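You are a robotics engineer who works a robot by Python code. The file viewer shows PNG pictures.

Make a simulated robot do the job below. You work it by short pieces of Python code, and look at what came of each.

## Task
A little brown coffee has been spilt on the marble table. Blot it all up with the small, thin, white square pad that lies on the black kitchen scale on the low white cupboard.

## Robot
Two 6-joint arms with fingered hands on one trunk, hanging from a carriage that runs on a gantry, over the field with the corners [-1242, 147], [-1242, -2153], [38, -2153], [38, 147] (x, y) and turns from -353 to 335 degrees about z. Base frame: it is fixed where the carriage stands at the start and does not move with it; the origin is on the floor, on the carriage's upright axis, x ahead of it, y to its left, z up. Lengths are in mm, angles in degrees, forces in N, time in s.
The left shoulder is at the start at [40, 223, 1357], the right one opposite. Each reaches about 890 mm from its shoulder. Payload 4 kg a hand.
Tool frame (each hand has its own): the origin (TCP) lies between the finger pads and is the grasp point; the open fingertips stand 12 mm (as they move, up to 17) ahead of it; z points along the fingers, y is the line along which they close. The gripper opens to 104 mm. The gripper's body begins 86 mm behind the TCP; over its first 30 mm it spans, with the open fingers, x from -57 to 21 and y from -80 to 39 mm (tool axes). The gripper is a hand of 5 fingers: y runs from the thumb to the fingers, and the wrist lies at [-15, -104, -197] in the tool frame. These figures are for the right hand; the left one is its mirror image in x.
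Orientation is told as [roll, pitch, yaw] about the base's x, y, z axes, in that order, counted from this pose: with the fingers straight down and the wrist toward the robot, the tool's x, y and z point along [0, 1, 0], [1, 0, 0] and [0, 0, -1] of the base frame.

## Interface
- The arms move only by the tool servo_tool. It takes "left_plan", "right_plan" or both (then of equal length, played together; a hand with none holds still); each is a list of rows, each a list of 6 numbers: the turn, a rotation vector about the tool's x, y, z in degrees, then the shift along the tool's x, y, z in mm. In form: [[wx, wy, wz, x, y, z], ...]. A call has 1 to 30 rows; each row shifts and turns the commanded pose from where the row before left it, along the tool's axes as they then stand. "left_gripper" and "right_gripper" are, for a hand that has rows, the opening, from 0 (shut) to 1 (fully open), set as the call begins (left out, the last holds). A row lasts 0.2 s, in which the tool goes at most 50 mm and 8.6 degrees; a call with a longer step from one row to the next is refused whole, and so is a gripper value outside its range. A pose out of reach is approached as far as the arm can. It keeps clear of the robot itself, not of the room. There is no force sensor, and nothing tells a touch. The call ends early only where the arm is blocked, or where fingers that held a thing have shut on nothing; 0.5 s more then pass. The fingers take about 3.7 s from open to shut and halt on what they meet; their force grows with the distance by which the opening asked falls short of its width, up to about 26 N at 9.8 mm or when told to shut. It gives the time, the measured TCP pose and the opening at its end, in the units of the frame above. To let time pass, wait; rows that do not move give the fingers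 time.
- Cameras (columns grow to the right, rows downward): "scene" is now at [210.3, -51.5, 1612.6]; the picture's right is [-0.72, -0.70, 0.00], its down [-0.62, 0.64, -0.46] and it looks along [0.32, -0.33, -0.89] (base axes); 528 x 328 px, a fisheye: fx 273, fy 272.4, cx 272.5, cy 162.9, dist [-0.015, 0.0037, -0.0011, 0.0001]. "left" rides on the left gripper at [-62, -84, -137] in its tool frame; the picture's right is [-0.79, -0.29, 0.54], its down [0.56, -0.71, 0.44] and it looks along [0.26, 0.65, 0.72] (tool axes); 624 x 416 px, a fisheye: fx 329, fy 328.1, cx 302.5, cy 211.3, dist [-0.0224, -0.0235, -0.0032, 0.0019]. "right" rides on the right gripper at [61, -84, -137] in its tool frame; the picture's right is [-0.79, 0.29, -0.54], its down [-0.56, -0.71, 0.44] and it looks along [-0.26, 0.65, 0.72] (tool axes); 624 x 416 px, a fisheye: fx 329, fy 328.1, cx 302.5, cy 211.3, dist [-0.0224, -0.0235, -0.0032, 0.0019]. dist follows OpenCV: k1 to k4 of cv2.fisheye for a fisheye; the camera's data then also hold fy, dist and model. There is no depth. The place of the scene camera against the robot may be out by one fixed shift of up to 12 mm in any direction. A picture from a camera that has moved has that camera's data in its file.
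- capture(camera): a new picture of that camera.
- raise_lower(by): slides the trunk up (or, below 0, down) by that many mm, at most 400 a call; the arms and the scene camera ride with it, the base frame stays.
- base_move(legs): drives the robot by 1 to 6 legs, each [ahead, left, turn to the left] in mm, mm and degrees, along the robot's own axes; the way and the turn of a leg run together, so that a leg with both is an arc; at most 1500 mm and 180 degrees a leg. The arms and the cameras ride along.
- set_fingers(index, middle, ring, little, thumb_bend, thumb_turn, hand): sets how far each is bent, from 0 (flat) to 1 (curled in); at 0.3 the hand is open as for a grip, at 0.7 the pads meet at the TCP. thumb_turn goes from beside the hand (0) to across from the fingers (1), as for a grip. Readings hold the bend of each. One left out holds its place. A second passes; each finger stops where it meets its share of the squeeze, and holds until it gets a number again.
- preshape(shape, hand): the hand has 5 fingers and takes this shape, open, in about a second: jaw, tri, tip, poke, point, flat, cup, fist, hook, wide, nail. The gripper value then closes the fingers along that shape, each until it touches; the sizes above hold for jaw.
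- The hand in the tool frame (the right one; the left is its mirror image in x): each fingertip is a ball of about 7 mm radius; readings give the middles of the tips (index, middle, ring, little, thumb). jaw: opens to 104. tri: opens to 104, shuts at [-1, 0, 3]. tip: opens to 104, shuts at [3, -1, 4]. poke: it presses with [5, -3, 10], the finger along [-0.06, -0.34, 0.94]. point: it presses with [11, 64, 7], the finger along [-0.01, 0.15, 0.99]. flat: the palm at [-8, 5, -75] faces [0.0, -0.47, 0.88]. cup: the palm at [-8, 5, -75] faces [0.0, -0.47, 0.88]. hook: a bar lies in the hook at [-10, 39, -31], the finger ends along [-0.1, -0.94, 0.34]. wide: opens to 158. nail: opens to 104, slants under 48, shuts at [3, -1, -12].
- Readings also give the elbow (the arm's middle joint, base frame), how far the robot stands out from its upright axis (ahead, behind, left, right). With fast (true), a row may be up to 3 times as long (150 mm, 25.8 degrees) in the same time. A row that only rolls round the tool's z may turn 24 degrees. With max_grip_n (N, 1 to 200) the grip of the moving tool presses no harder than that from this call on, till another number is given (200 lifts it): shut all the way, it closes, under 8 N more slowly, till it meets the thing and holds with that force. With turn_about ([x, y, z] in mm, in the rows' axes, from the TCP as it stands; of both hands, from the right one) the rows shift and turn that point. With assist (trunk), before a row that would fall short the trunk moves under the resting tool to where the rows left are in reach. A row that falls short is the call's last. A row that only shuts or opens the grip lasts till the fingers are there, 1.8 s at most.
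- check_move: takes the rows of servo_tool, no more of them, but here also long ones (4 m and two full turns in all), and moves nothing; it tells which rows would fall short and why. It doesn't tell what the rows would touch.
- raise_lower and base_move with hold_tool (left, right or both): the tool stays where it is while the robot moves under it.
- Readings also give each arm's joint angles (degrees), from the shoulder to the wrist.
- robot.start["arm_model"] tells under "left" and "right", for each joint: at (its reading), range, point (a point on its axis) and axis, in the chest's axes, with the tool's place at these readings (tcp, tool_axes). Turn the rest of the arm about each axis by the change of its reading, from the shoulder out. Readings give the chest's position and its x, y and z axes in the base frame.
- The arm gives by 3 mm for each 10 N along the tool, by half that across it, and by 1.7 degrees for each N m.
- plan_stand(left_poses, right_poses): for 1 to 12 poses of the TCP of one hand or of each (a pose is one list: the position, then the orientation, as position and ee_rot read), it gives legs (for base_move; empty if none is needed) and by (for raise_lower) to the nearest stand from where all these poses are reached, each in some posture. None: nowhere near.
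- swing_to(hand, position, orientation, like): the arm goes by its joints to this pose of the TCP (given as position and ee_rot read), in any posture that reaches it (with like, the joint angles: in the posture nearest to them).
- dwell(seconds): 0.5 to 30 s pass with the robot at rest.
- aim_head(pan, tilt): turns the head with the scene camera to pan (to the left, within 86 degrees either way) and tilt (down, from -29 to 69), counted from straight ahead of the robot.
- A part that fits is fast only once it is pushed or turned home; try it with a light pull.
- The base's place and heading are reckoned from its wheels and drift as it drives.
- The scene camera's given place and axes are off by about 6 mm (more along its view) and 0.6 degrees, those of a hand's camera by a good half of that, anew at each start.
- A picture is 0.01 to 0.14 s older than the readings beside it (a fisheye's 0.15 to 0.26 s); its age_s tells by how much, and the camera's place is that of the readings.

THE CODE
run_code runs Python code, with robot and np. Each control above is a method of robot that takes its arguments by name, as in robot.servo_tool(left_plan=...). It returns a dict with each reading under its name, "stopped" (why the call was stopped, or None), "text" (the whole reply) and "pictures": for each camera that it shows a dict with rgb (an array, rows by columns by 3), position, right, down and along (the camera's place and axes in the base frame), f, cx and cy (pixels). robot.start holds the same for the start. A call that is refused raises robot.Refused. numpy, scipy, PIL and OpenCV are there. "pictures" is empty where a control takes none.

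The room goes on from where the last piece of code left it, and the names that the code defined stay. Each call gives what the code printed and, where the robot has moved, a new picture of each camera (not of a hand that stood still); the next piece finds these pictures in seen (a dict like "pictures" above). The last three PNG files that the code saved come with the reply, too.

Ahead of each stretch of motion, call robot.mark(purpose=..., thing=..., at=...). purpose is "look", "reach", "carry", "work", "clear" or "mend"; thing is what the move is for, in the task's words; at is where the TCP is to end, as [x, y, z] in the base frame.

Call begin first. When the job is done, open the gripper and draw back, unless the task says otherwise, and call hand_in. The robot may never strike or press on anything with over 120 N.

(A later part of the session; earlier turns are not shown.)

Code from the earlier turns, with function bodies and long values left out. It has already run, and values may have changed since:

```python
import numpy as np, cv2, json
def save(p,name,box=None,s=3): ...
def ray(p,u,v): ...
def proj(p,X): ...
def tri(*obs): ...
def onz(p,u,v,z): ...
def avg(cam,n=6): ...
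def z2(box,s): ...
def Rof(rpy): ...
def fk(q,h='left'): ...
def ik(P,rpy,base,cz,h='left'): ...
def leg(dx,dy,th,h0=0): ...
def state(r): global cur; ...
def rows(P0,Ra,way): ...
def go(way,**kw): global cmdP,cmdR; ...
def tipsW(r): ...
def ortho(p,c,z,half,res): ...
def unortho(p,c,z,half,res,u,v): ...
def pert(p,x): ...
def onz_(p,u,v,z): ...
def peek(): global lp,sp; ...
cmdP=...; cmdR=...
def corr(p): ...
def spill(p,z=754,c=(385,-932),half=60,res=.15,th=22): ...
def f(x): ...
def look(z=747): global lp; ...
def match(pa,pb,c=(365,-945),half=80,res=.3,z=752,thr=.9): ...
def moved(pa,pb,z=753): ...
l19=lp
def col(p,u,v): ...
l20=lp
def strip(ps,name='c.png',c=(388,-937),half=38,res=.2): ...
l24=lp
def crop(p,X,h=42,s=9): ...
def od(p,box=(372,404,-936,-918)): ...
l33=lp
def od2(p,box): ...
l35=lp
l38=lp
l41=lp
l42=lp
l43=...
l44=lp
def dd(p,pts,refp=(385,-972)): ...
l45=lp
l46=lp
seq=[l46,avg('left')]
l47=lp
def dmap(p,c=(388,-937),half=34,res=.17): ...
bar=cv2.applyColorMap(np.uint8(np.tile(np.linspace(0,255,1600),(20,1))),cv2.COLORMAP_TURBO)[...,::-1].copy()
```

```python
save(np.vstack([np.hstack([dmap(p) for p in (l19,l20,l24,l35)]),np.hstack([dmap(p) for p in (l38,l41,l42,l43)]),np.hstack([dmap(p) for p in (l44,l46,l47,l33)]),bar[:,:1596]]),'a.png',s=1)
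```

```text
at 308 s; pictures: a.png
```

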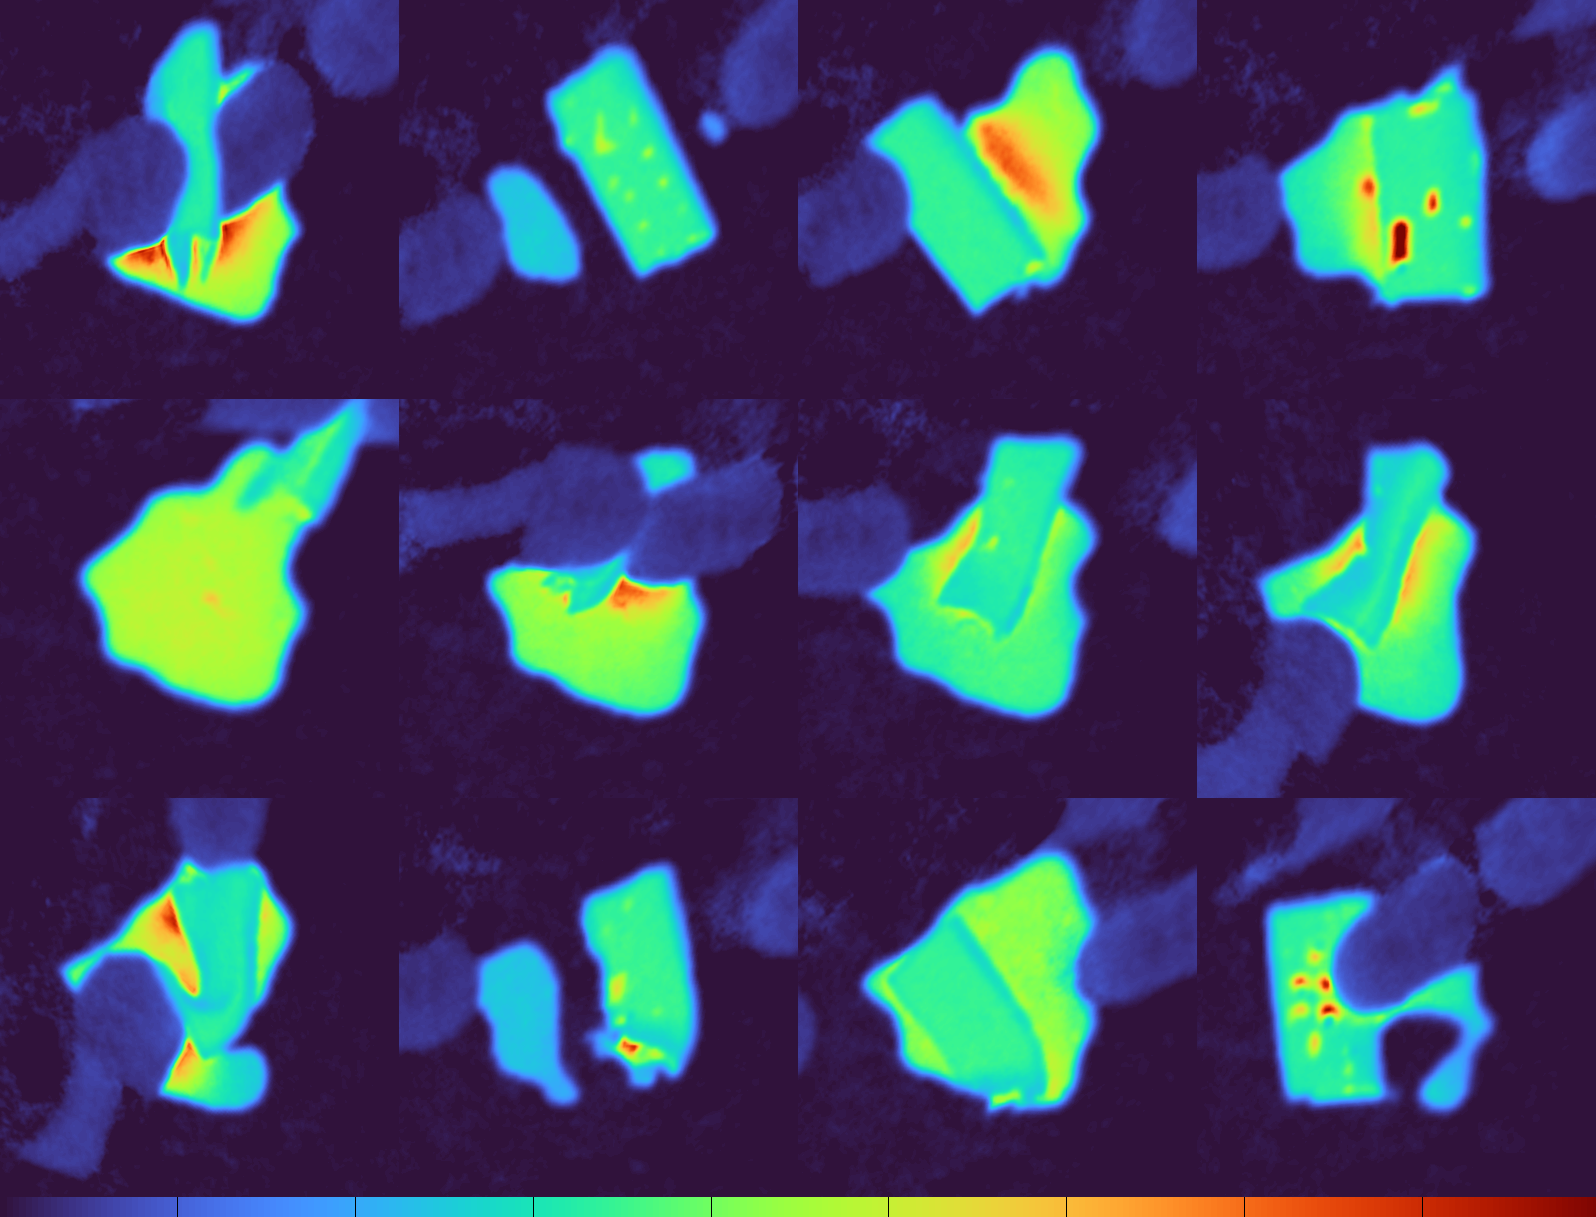

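```python
robot.mark(purpose='work',thing='spilt coffee',at=[393.8,-957.7,743])
r=go([([389,-926,761],[0,-1,-70],2),([393.8,-957.7,762],[0,-5,-70],3),([393.8,-957.7,748],[0,-5,-70],4),([393.8,-957.7,748],[0,-5,-70],4)])
seq=[l47,avg('left')]
r=go([([393.8,-957.7,743],[0,-5,-70],3),([393.8,-957.7,743],[0,-5,-70],3)]);seq.append(avg('left'))
r=robot.dwell(seconds=4)
look(750);l48=lp;seq.append(lp)
strip(seq,half=34,res=.17)
save(np.vstack([np.hstack([dmap(p) for p in seq]),bar[:,:1596]]),'b.png',s=1)
```

```text
t 311.0 stop None pos [392.3, -957.1, 747.0] rot [-0.1, -4.9, -69.8] w 44.7 
 tips [[-9.6, 28.4, -11.7], [10.2, -4.7, -46.2], [25.7, -7.3, -55.0], [42.2, -10.0, -62.3], [-0.9, -31.2, -12.8]] bend [0.61, 0.93, 0.95, 0.96, 0.4, 1.0] 
 q [16.4, 10.9, 0.0, 75.9, 8.5, -50.5, 2.7] chest [-117.4, -484.5, 1264.7]
t 312.3 stop None pos [393.9, -960.5, 747.5] rot [-0.1, -4.8, -69.8] w 44.5 
 tips [[-9.6, 28.4, -11.7], [10.2, -4.7, -46.2], [25.7, -7.3, -55.0], [42.2, -10.0, -62.3], [0.6, -31.2, -14.3]] bend [0.61, 0.93, 0.95, 0.96, 0.4, 1.0] 
 q [16.7, 10.8, 0.0, 75.3, 8.5, -50.4, 2.6] chest [-116.9, -484.7, 1264.7]
area 244 centre [ 384.8 -946.6] [ 370.3 -954.1] [ 407.3 -933. ]
at 316 s; pictures: scene, left, a.png, c.png, b.png
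```

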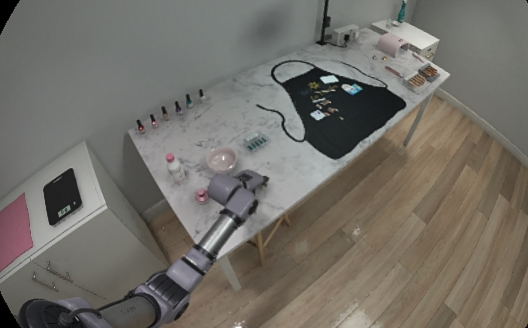

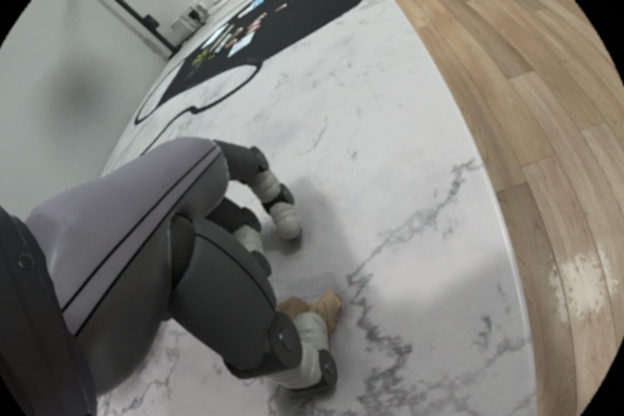

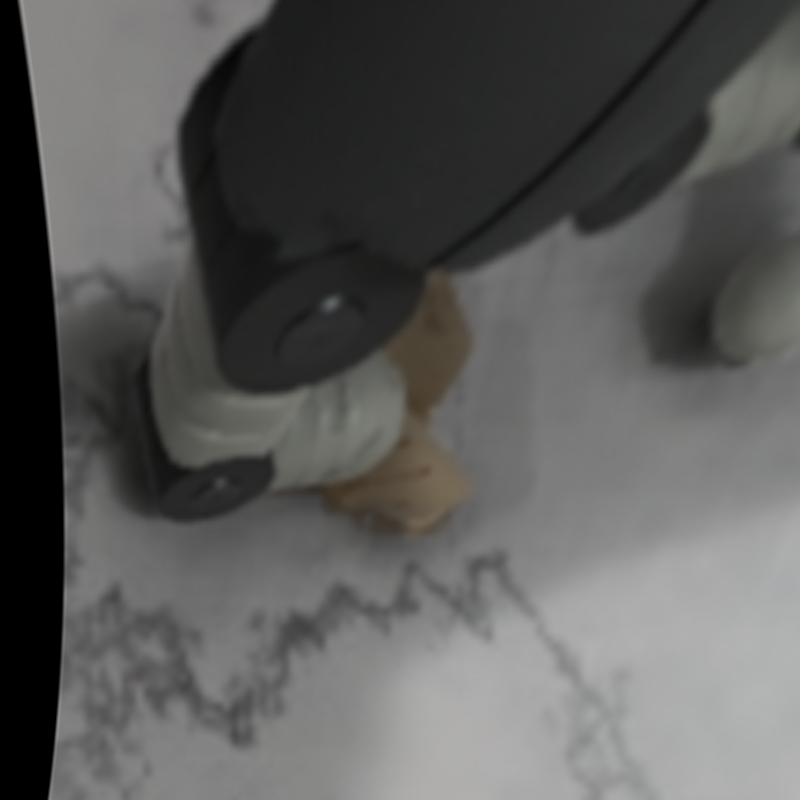

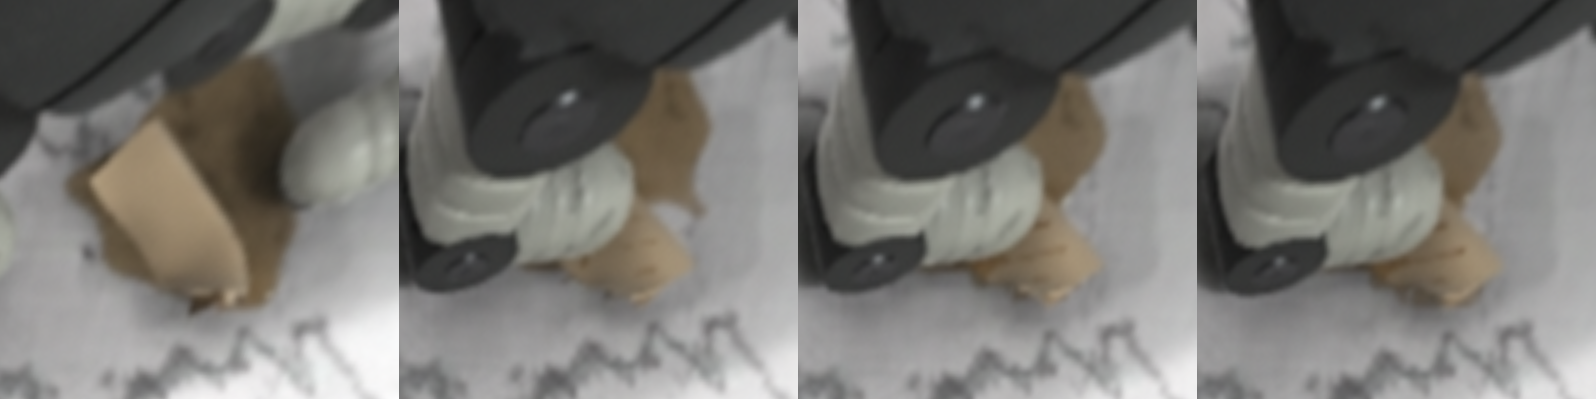

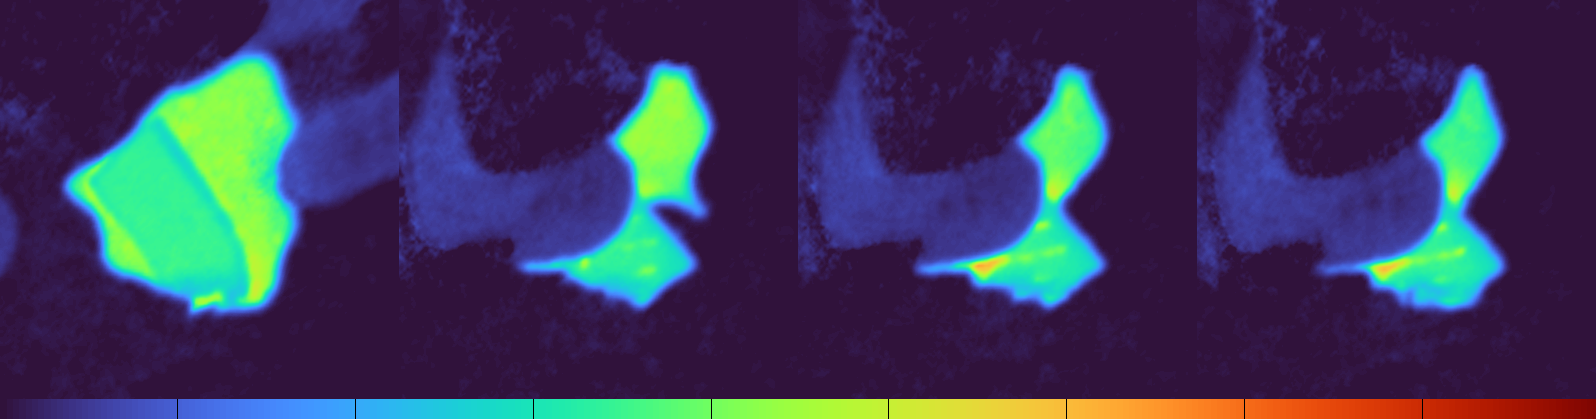

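```python
robot.mark(purpose='work',thing='spilt coffee',at=[390,-934,751])
r=go([([393.8,-957.7,757],[0,-4,-70],3),([390,-934,757],[0,0,-60],3),([390,-934,751],[0,0,-56],2)])
seq=[l48,avg('left')]
for s_ in (2,6):
    r=robot.dwell(seconds=s_);seq.append(avg('left'))
look(750);l49=lp
save(np.vstack([np.clip(1.35*np.hstack([ortho(corr(p),(388,-937),750,34,.17) for p in seq]),0,255),np.hstack([dmap(p) for p in seq]),bar[:,:1596]]),'c.png',s=1)
```

```text
t 318.4 stop None pos [388.9, -934.4, 749.3] rot [-0.1, -0.1, -55.7] w 44.3 
 tips [[-9.6, 28.4, -11.7], [10.2, -4.7, -46.2], [25.7, -7.3, -55.0], [42.2, -10.0, -62.3], [-0.8, -30.8, -13.1]] bend [0.61, 0.93, 0.95, 0.96, 0.39, 1.0] 
 q [15.1, 8.5, 0.0, 78.3, -3.7, -58.2, 20.2] chest [-117.5, -484.4, 1264.6]
area 522 centre [ 384.4 -935.2] [ 368.6 -951.1] [ 408.8 -919. ]
at 326 s; pictures: scene, left, a.png, b.png, c.png
```

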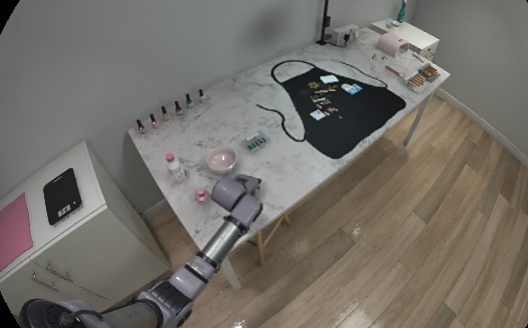

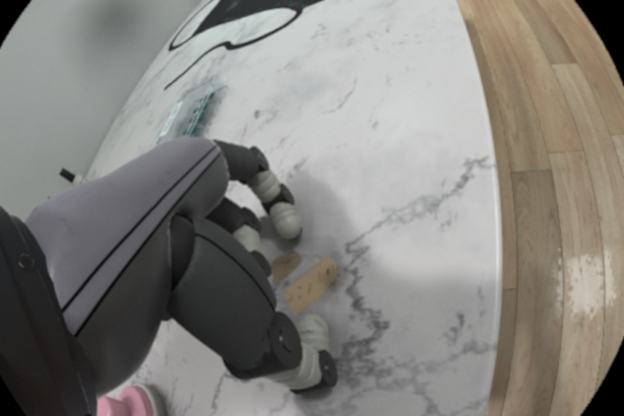

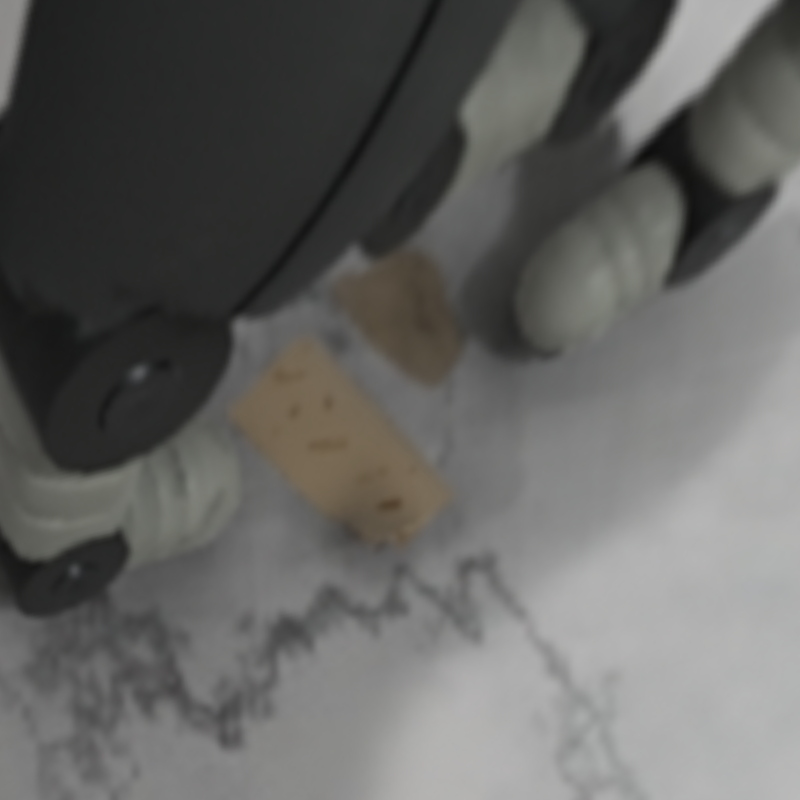

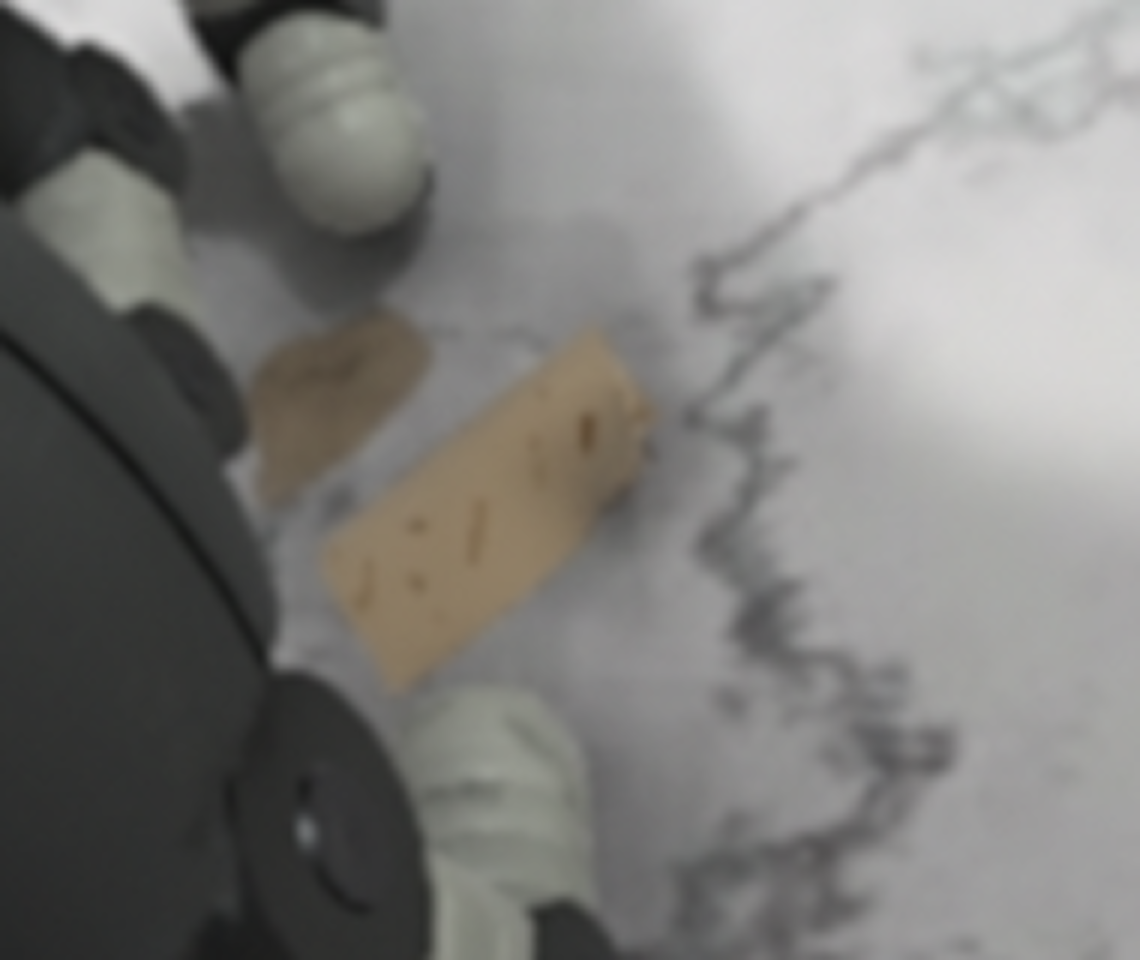

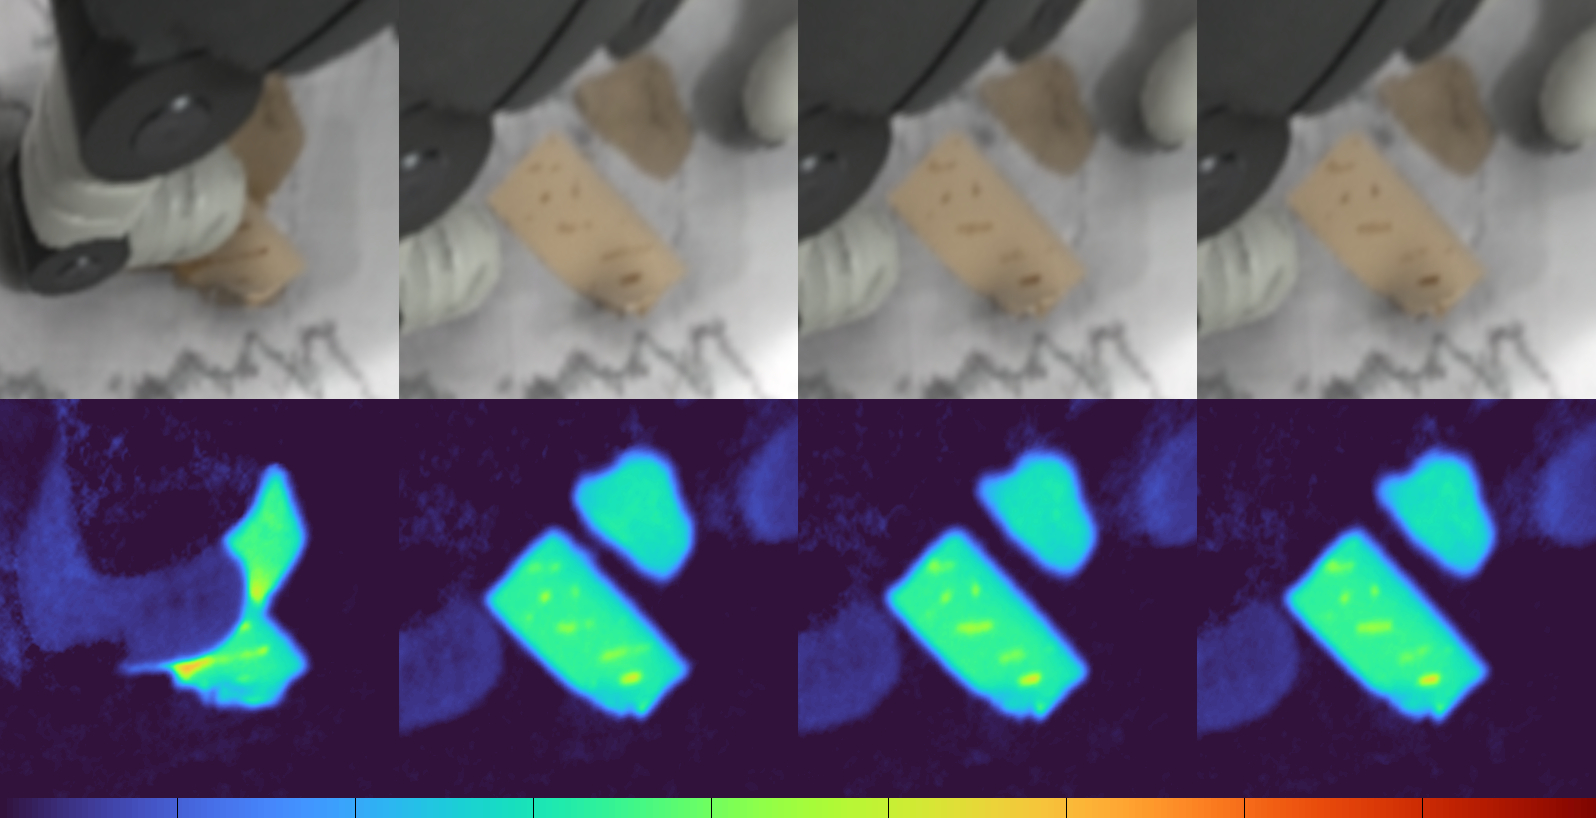

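```python
def board(seq,name='c.png',c=(390,-937)):
    save(np.vstack([np.clip(1.35*np.hstack([ortho(corr(p),c,750,36,.18) for p in seq]),0,255),np.hstack([dmap(p,c,36,.18) for p in seq])]),name,s=1)
robot.mark(purpose='work',thing='spilt coffee',at=[389,-916,748])
r=go([([386,-928,757],[0,2,-56],2),([374,-908.3,757],[0,5,-56],3),([374,-908.3,748],[0,5,-56],3),([374,-908.3,748],[0,5,-56],4)])
seq=[avg('left')]
r=go([([381.5,-912,748],[0,5,-56],20)]);seq.append(avg('left'))
r=go([([389,-916,748],[0,5,-56],20)]);seq.append(avg('left'))
r=robot.dwell(seconds=4)
look(750);l50=lp;seq.append(lp);board(seq)
```

```text
t 329.0 stop None pos [372.9, -910.8, 747.5] rot [-0.1, 4.5, -55.8] w 43.3 
 tips [[-9.2, 28.5, -11.8], [10.2, -4.7, -46.2], [25.7, -7.3, -55.0], [42.2, -10.0, -62.3], [-0.8, -30.8, -13.1]] bend [0.63, 0.93, 0.95, 0.96, 0.39, 1.0] 
 q [12.7, 8.5, 0.0, 83.1, -2.0, -65.1, 19.5] chest [-117.2, -484.7, 1264.7]
t 333.1 stop None pos [381.4, -914.0, 746.9] rot [-0.1, 4.4, -55.8] w 47.2 
 tips [[-8.5, 28.9, -12.5], [10.2, -4.7, -46.2], [25.7, -7.3, -55.0], [42.2, -10.0, -62.3], [-0.8, -30.8, -13.1]] bend [0.62, 0.93, 0.95, 0.96, 0.39, 1.0] 
 q [13.8, 9.2, 0.0, 81.6, -1.1, -64.5, 19.2] chest [-117.3, -484.7, 1264.7]
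t 337.2 stop None pos [388.0, -920.4, 747.8] rot [-0.2, 4.5, -55.8] w 47.6 
 tips [[-8.5, 28.9, -12.5], [10.2, -4.7, -46.2], [25.7, -7.3, -55.0], [42.2, -10.0, -62.3], [-0.8, -30.8, -13.1]] bend [0.61, 0.93, 0.95, 0.96, 0.39, 1.0] 
 q [15.1, 9.9, 0.0, 79.6, -0.3, -63.7, 18.9] chest [-117.3, -484.7, 1264.7]
area 849 centre [ 391.2 -936.5] [ 368.  -961.6] [ 416.6 -916.6]
at 341 s; pictures: scene, left, a.png, b.png, c.png
```

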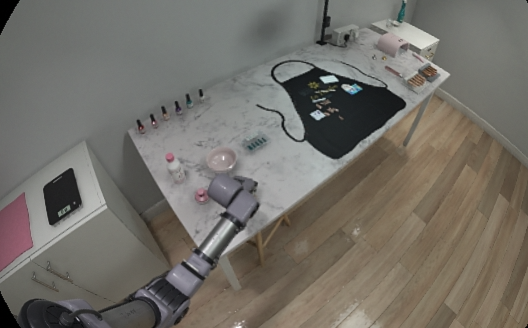

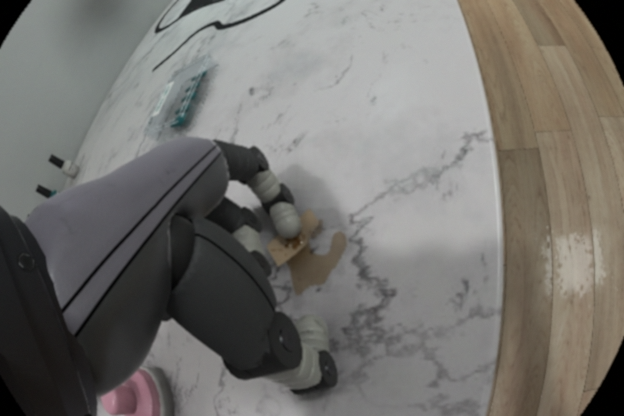

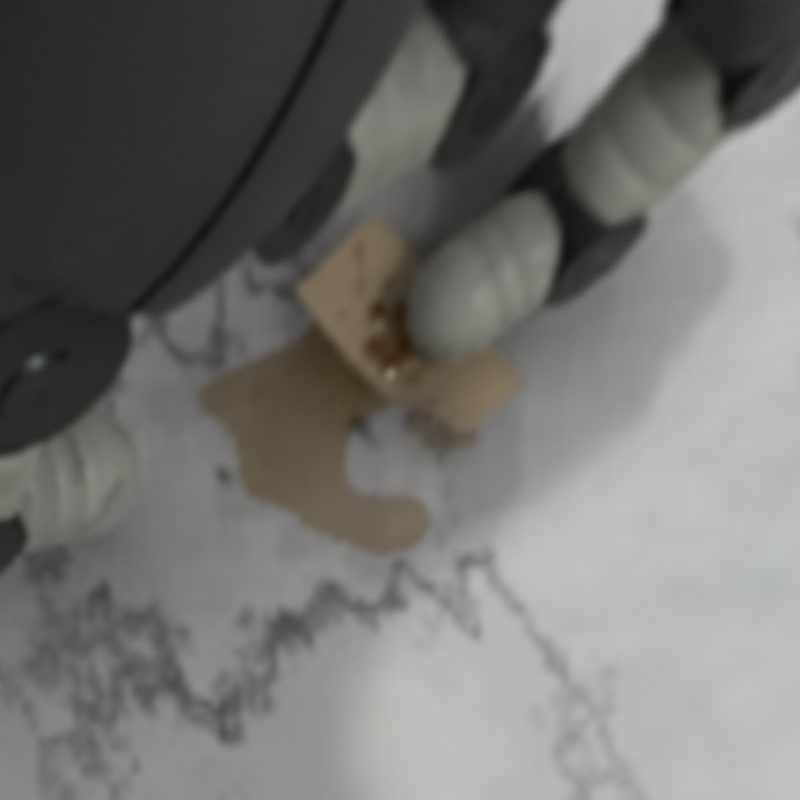

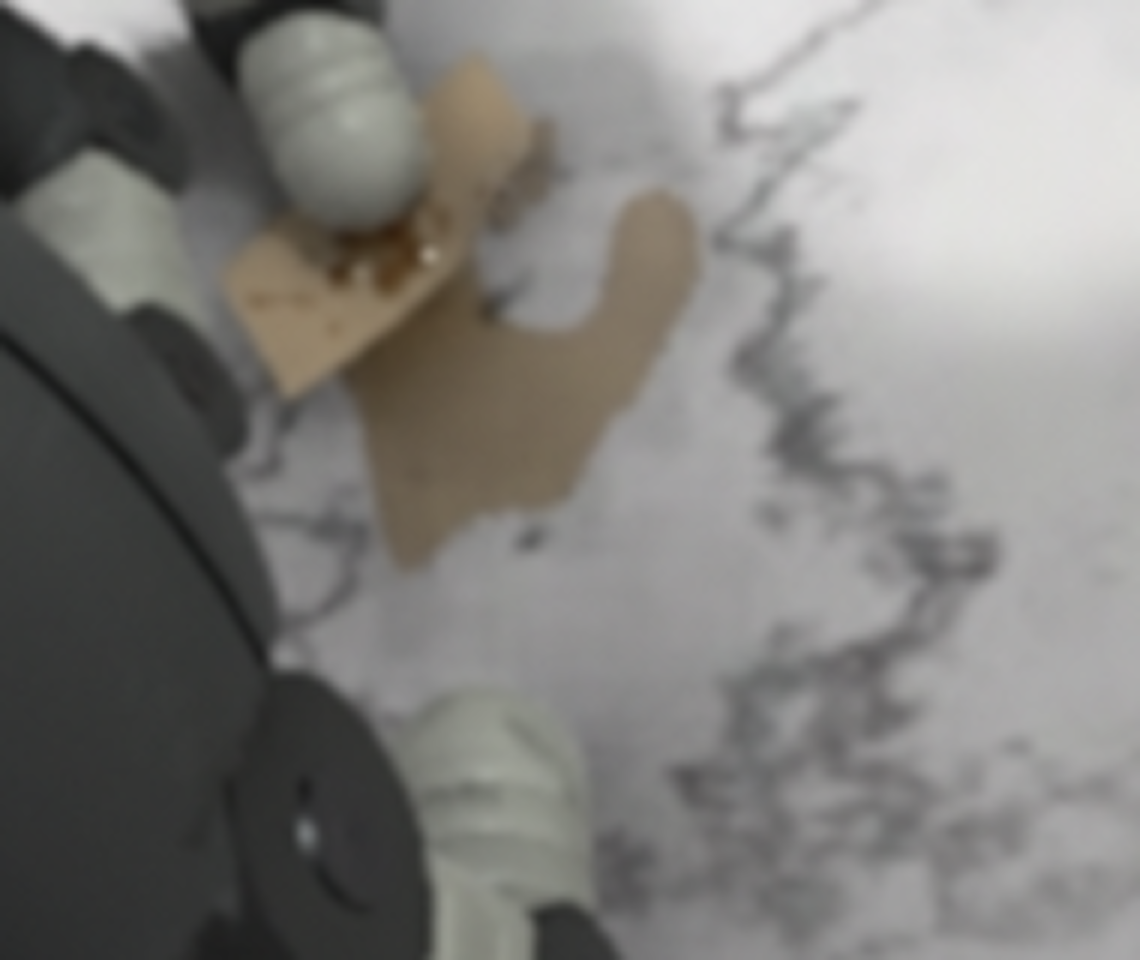

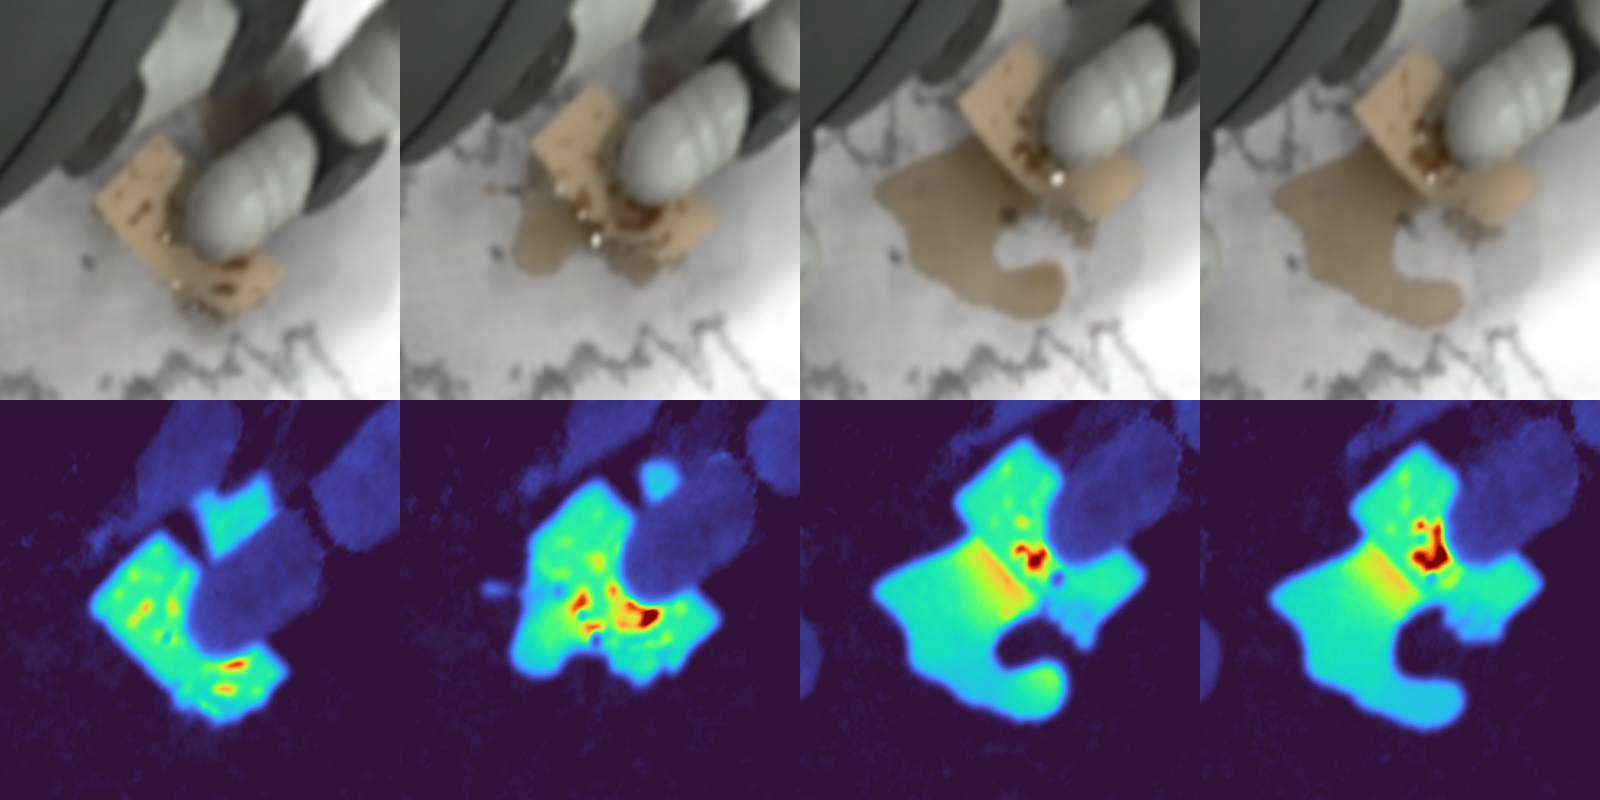

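```python
def tcp_for(cxy,yaw,z,t=(-8.5,26.5)):
    a=np.radians(yaw);ty=np.array([np.cos(a),np.sin(a)]);tx=np.array([-np.sin(a),np.cos(a)])
    p=np.array(cxy)-t[0]*tx-t[1]*ty;return [float(p[0]),float(p[1]),z]
c0=np.array([396.8,-942.7]);c1=np.array([386.5,-933])
W=[(tcp_for(c0+(c1-c0)*k/10,-56-5*k,748.5),[0,5,-56-5*k],3) for k in range(1,11)]
c=robot.check_move(left_plan=rows(cmdP,cmdR,[(P,Rof(o),n) for P,o,n in W]))['text'];print(c)
if c.startswith('every'):
    robot.mark(purpose='work',thing='spilt coffee',at=W[-1][0])
    r=go(W);seq=[l50,avg('left')]
    for s_ in (2,4):
        r=robot.dwell(seconds=s_);seq.append(avg('left'))
    look(750);l51=lp;board(seq)
```

```text
every row is in reach
left fingertips at the last pose, as now bent (base frame): [[385.0, -938.0, 754.0], [411.0, -914.0, 792.0], [427.0, -916.0, 801.0], [443.0, -918.0, 808.0], [409.0, -882.0, 761.0]]
t 347.5 stop None pos [401.9, -913.4, 746.7] rot [0.2, 4.5, -105.6] w 43.9 
 tips [[-8.5, 28.9, -12.5], [10.2, -4.7, -46.2], [25.7, -7.3, -55.0], [42.2, -10.0, -62.3], [-0.8, -30.8, -13.1]] bend [0.62, 0.93, 0.95, 0.96, 0.39, 1.0] 
 q [20.2, 20.8, 0.0, 74.1, 39.5, -69.5, -39.5] chest [-117.2, -484.7, 1264.7]
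area 307 centre [ 384.2 -932.8] [ 370.7 -946.9] [ 402.7 -917.8]
at 354 s; pictures: scene, left, a.png, b.png, c.png
```

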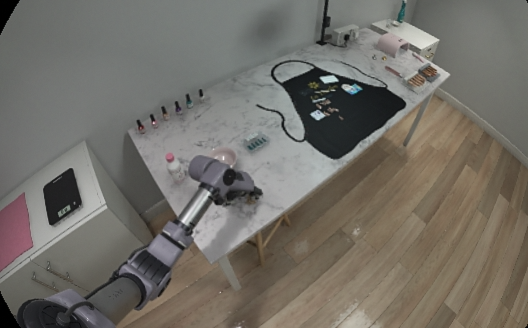

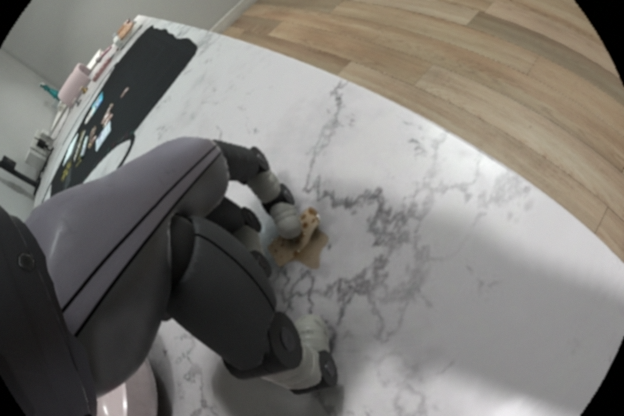

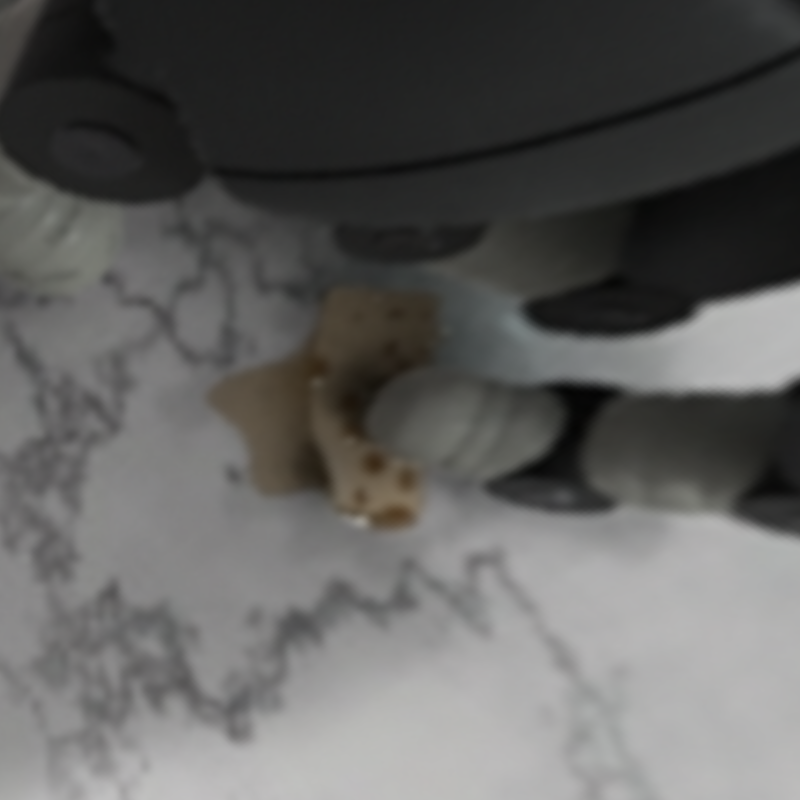

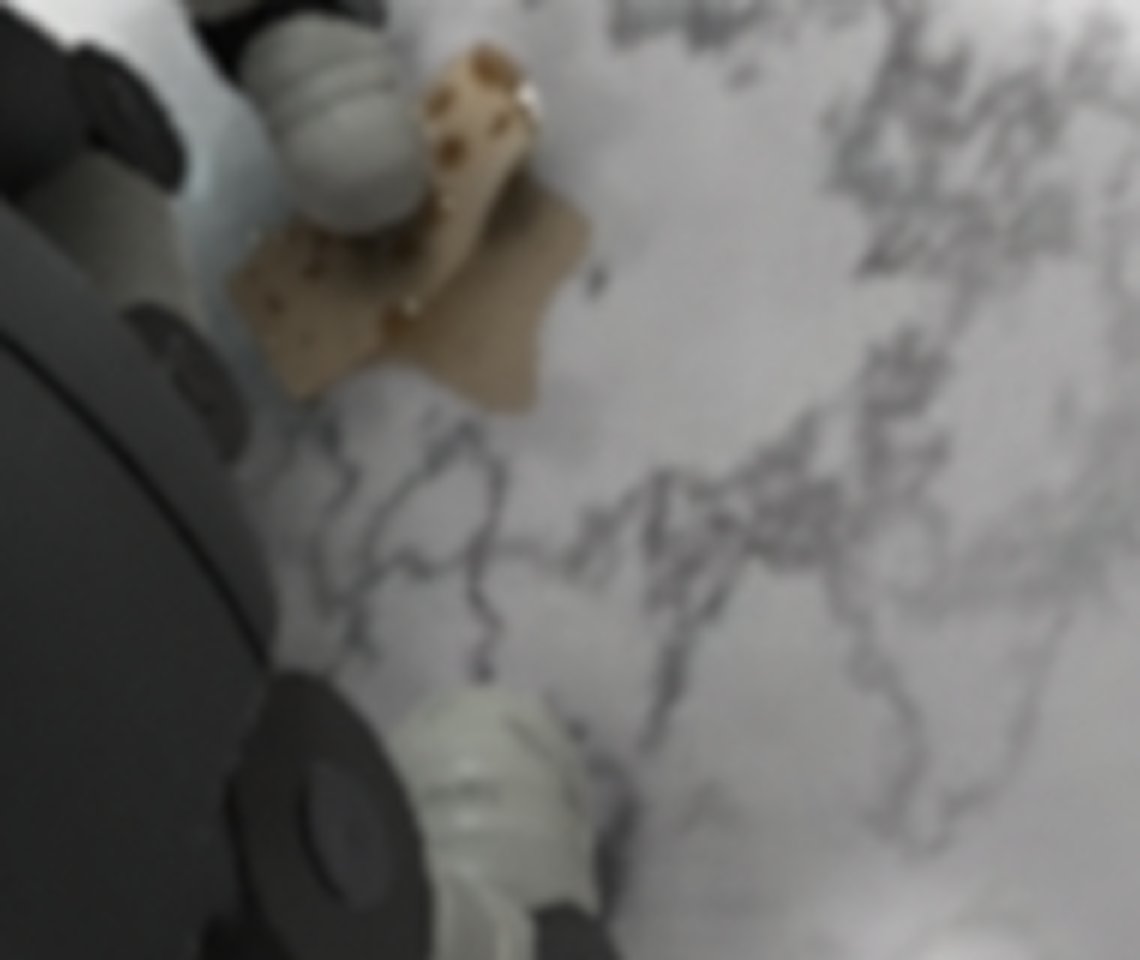

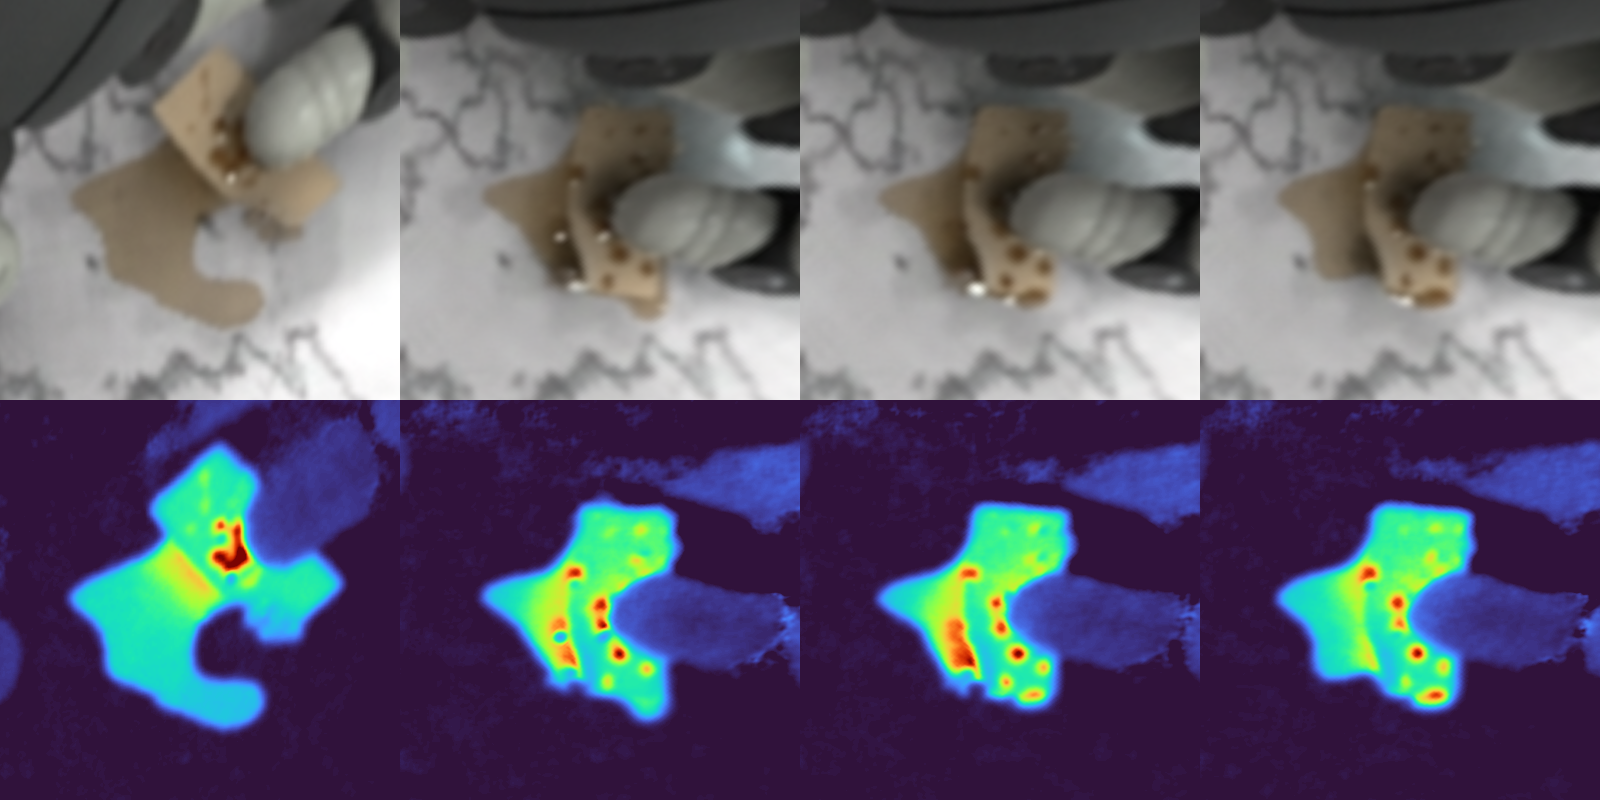

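```python
import time
robot.mark(purpose='work',thing='spilt coffee',at=[400,-930,757])
P=cmdP.copy();P[2]=757
r=go([(P,[0,5,-106],3),([400,-930,757],[0,0,-90],4)])
r=robot.dwell(seconds=5)
seq=[avg('left',16)];t0=time.time()
for k in range(3):
    r=robot.dwell(seconds=30);seq.append(avg('left',16))
print(time.time()-t0)
look(750);l52=lp;board(seq)
for p in seq: print(od2(p,(368,406,-928,-912)),od2(p,(364,420,-960,-912))[:2])
```

```text
t 355.4 stop None pos [400.0, -931.0, 753.6] rot [0.3, -0.1, -90.1] w 47.5 
 tips [[-8.5, 28.9, -12.5], [10.2, -4.7, -46.2], [25.7, -7.3, -55.0], [42.2, -10.0, -62.3], [-0.8, -30.8, -13.1]] bend [0.61, 0.93, 0.95, 0.96, 0.39, 1.0] 
 q [17.2, 18.3, 0.0, 78.1, 30.4, -60.9, -22.1] chest [-117.4, -484.4, 1264.6]
141.88610696792603
area 560 centre [ 389.1 -939.2] [ 371.2 -948.4] [ 405.8 -922. ]
(15.8, 78, [0.101, 0.054, 0.057]) (233.7, 734)
(15.9, 78, [0.102, 0.053, 0.061]) (234.7, 736)
(15.8, 79, [0.101, 0.053, 0.057]) (232.8, 734)
(15.8, 78, [0.103, 0.054, 0.058]) (233.8, 734)
at 450 s; pictures: scene, left, a.png, b.png, c.png
```

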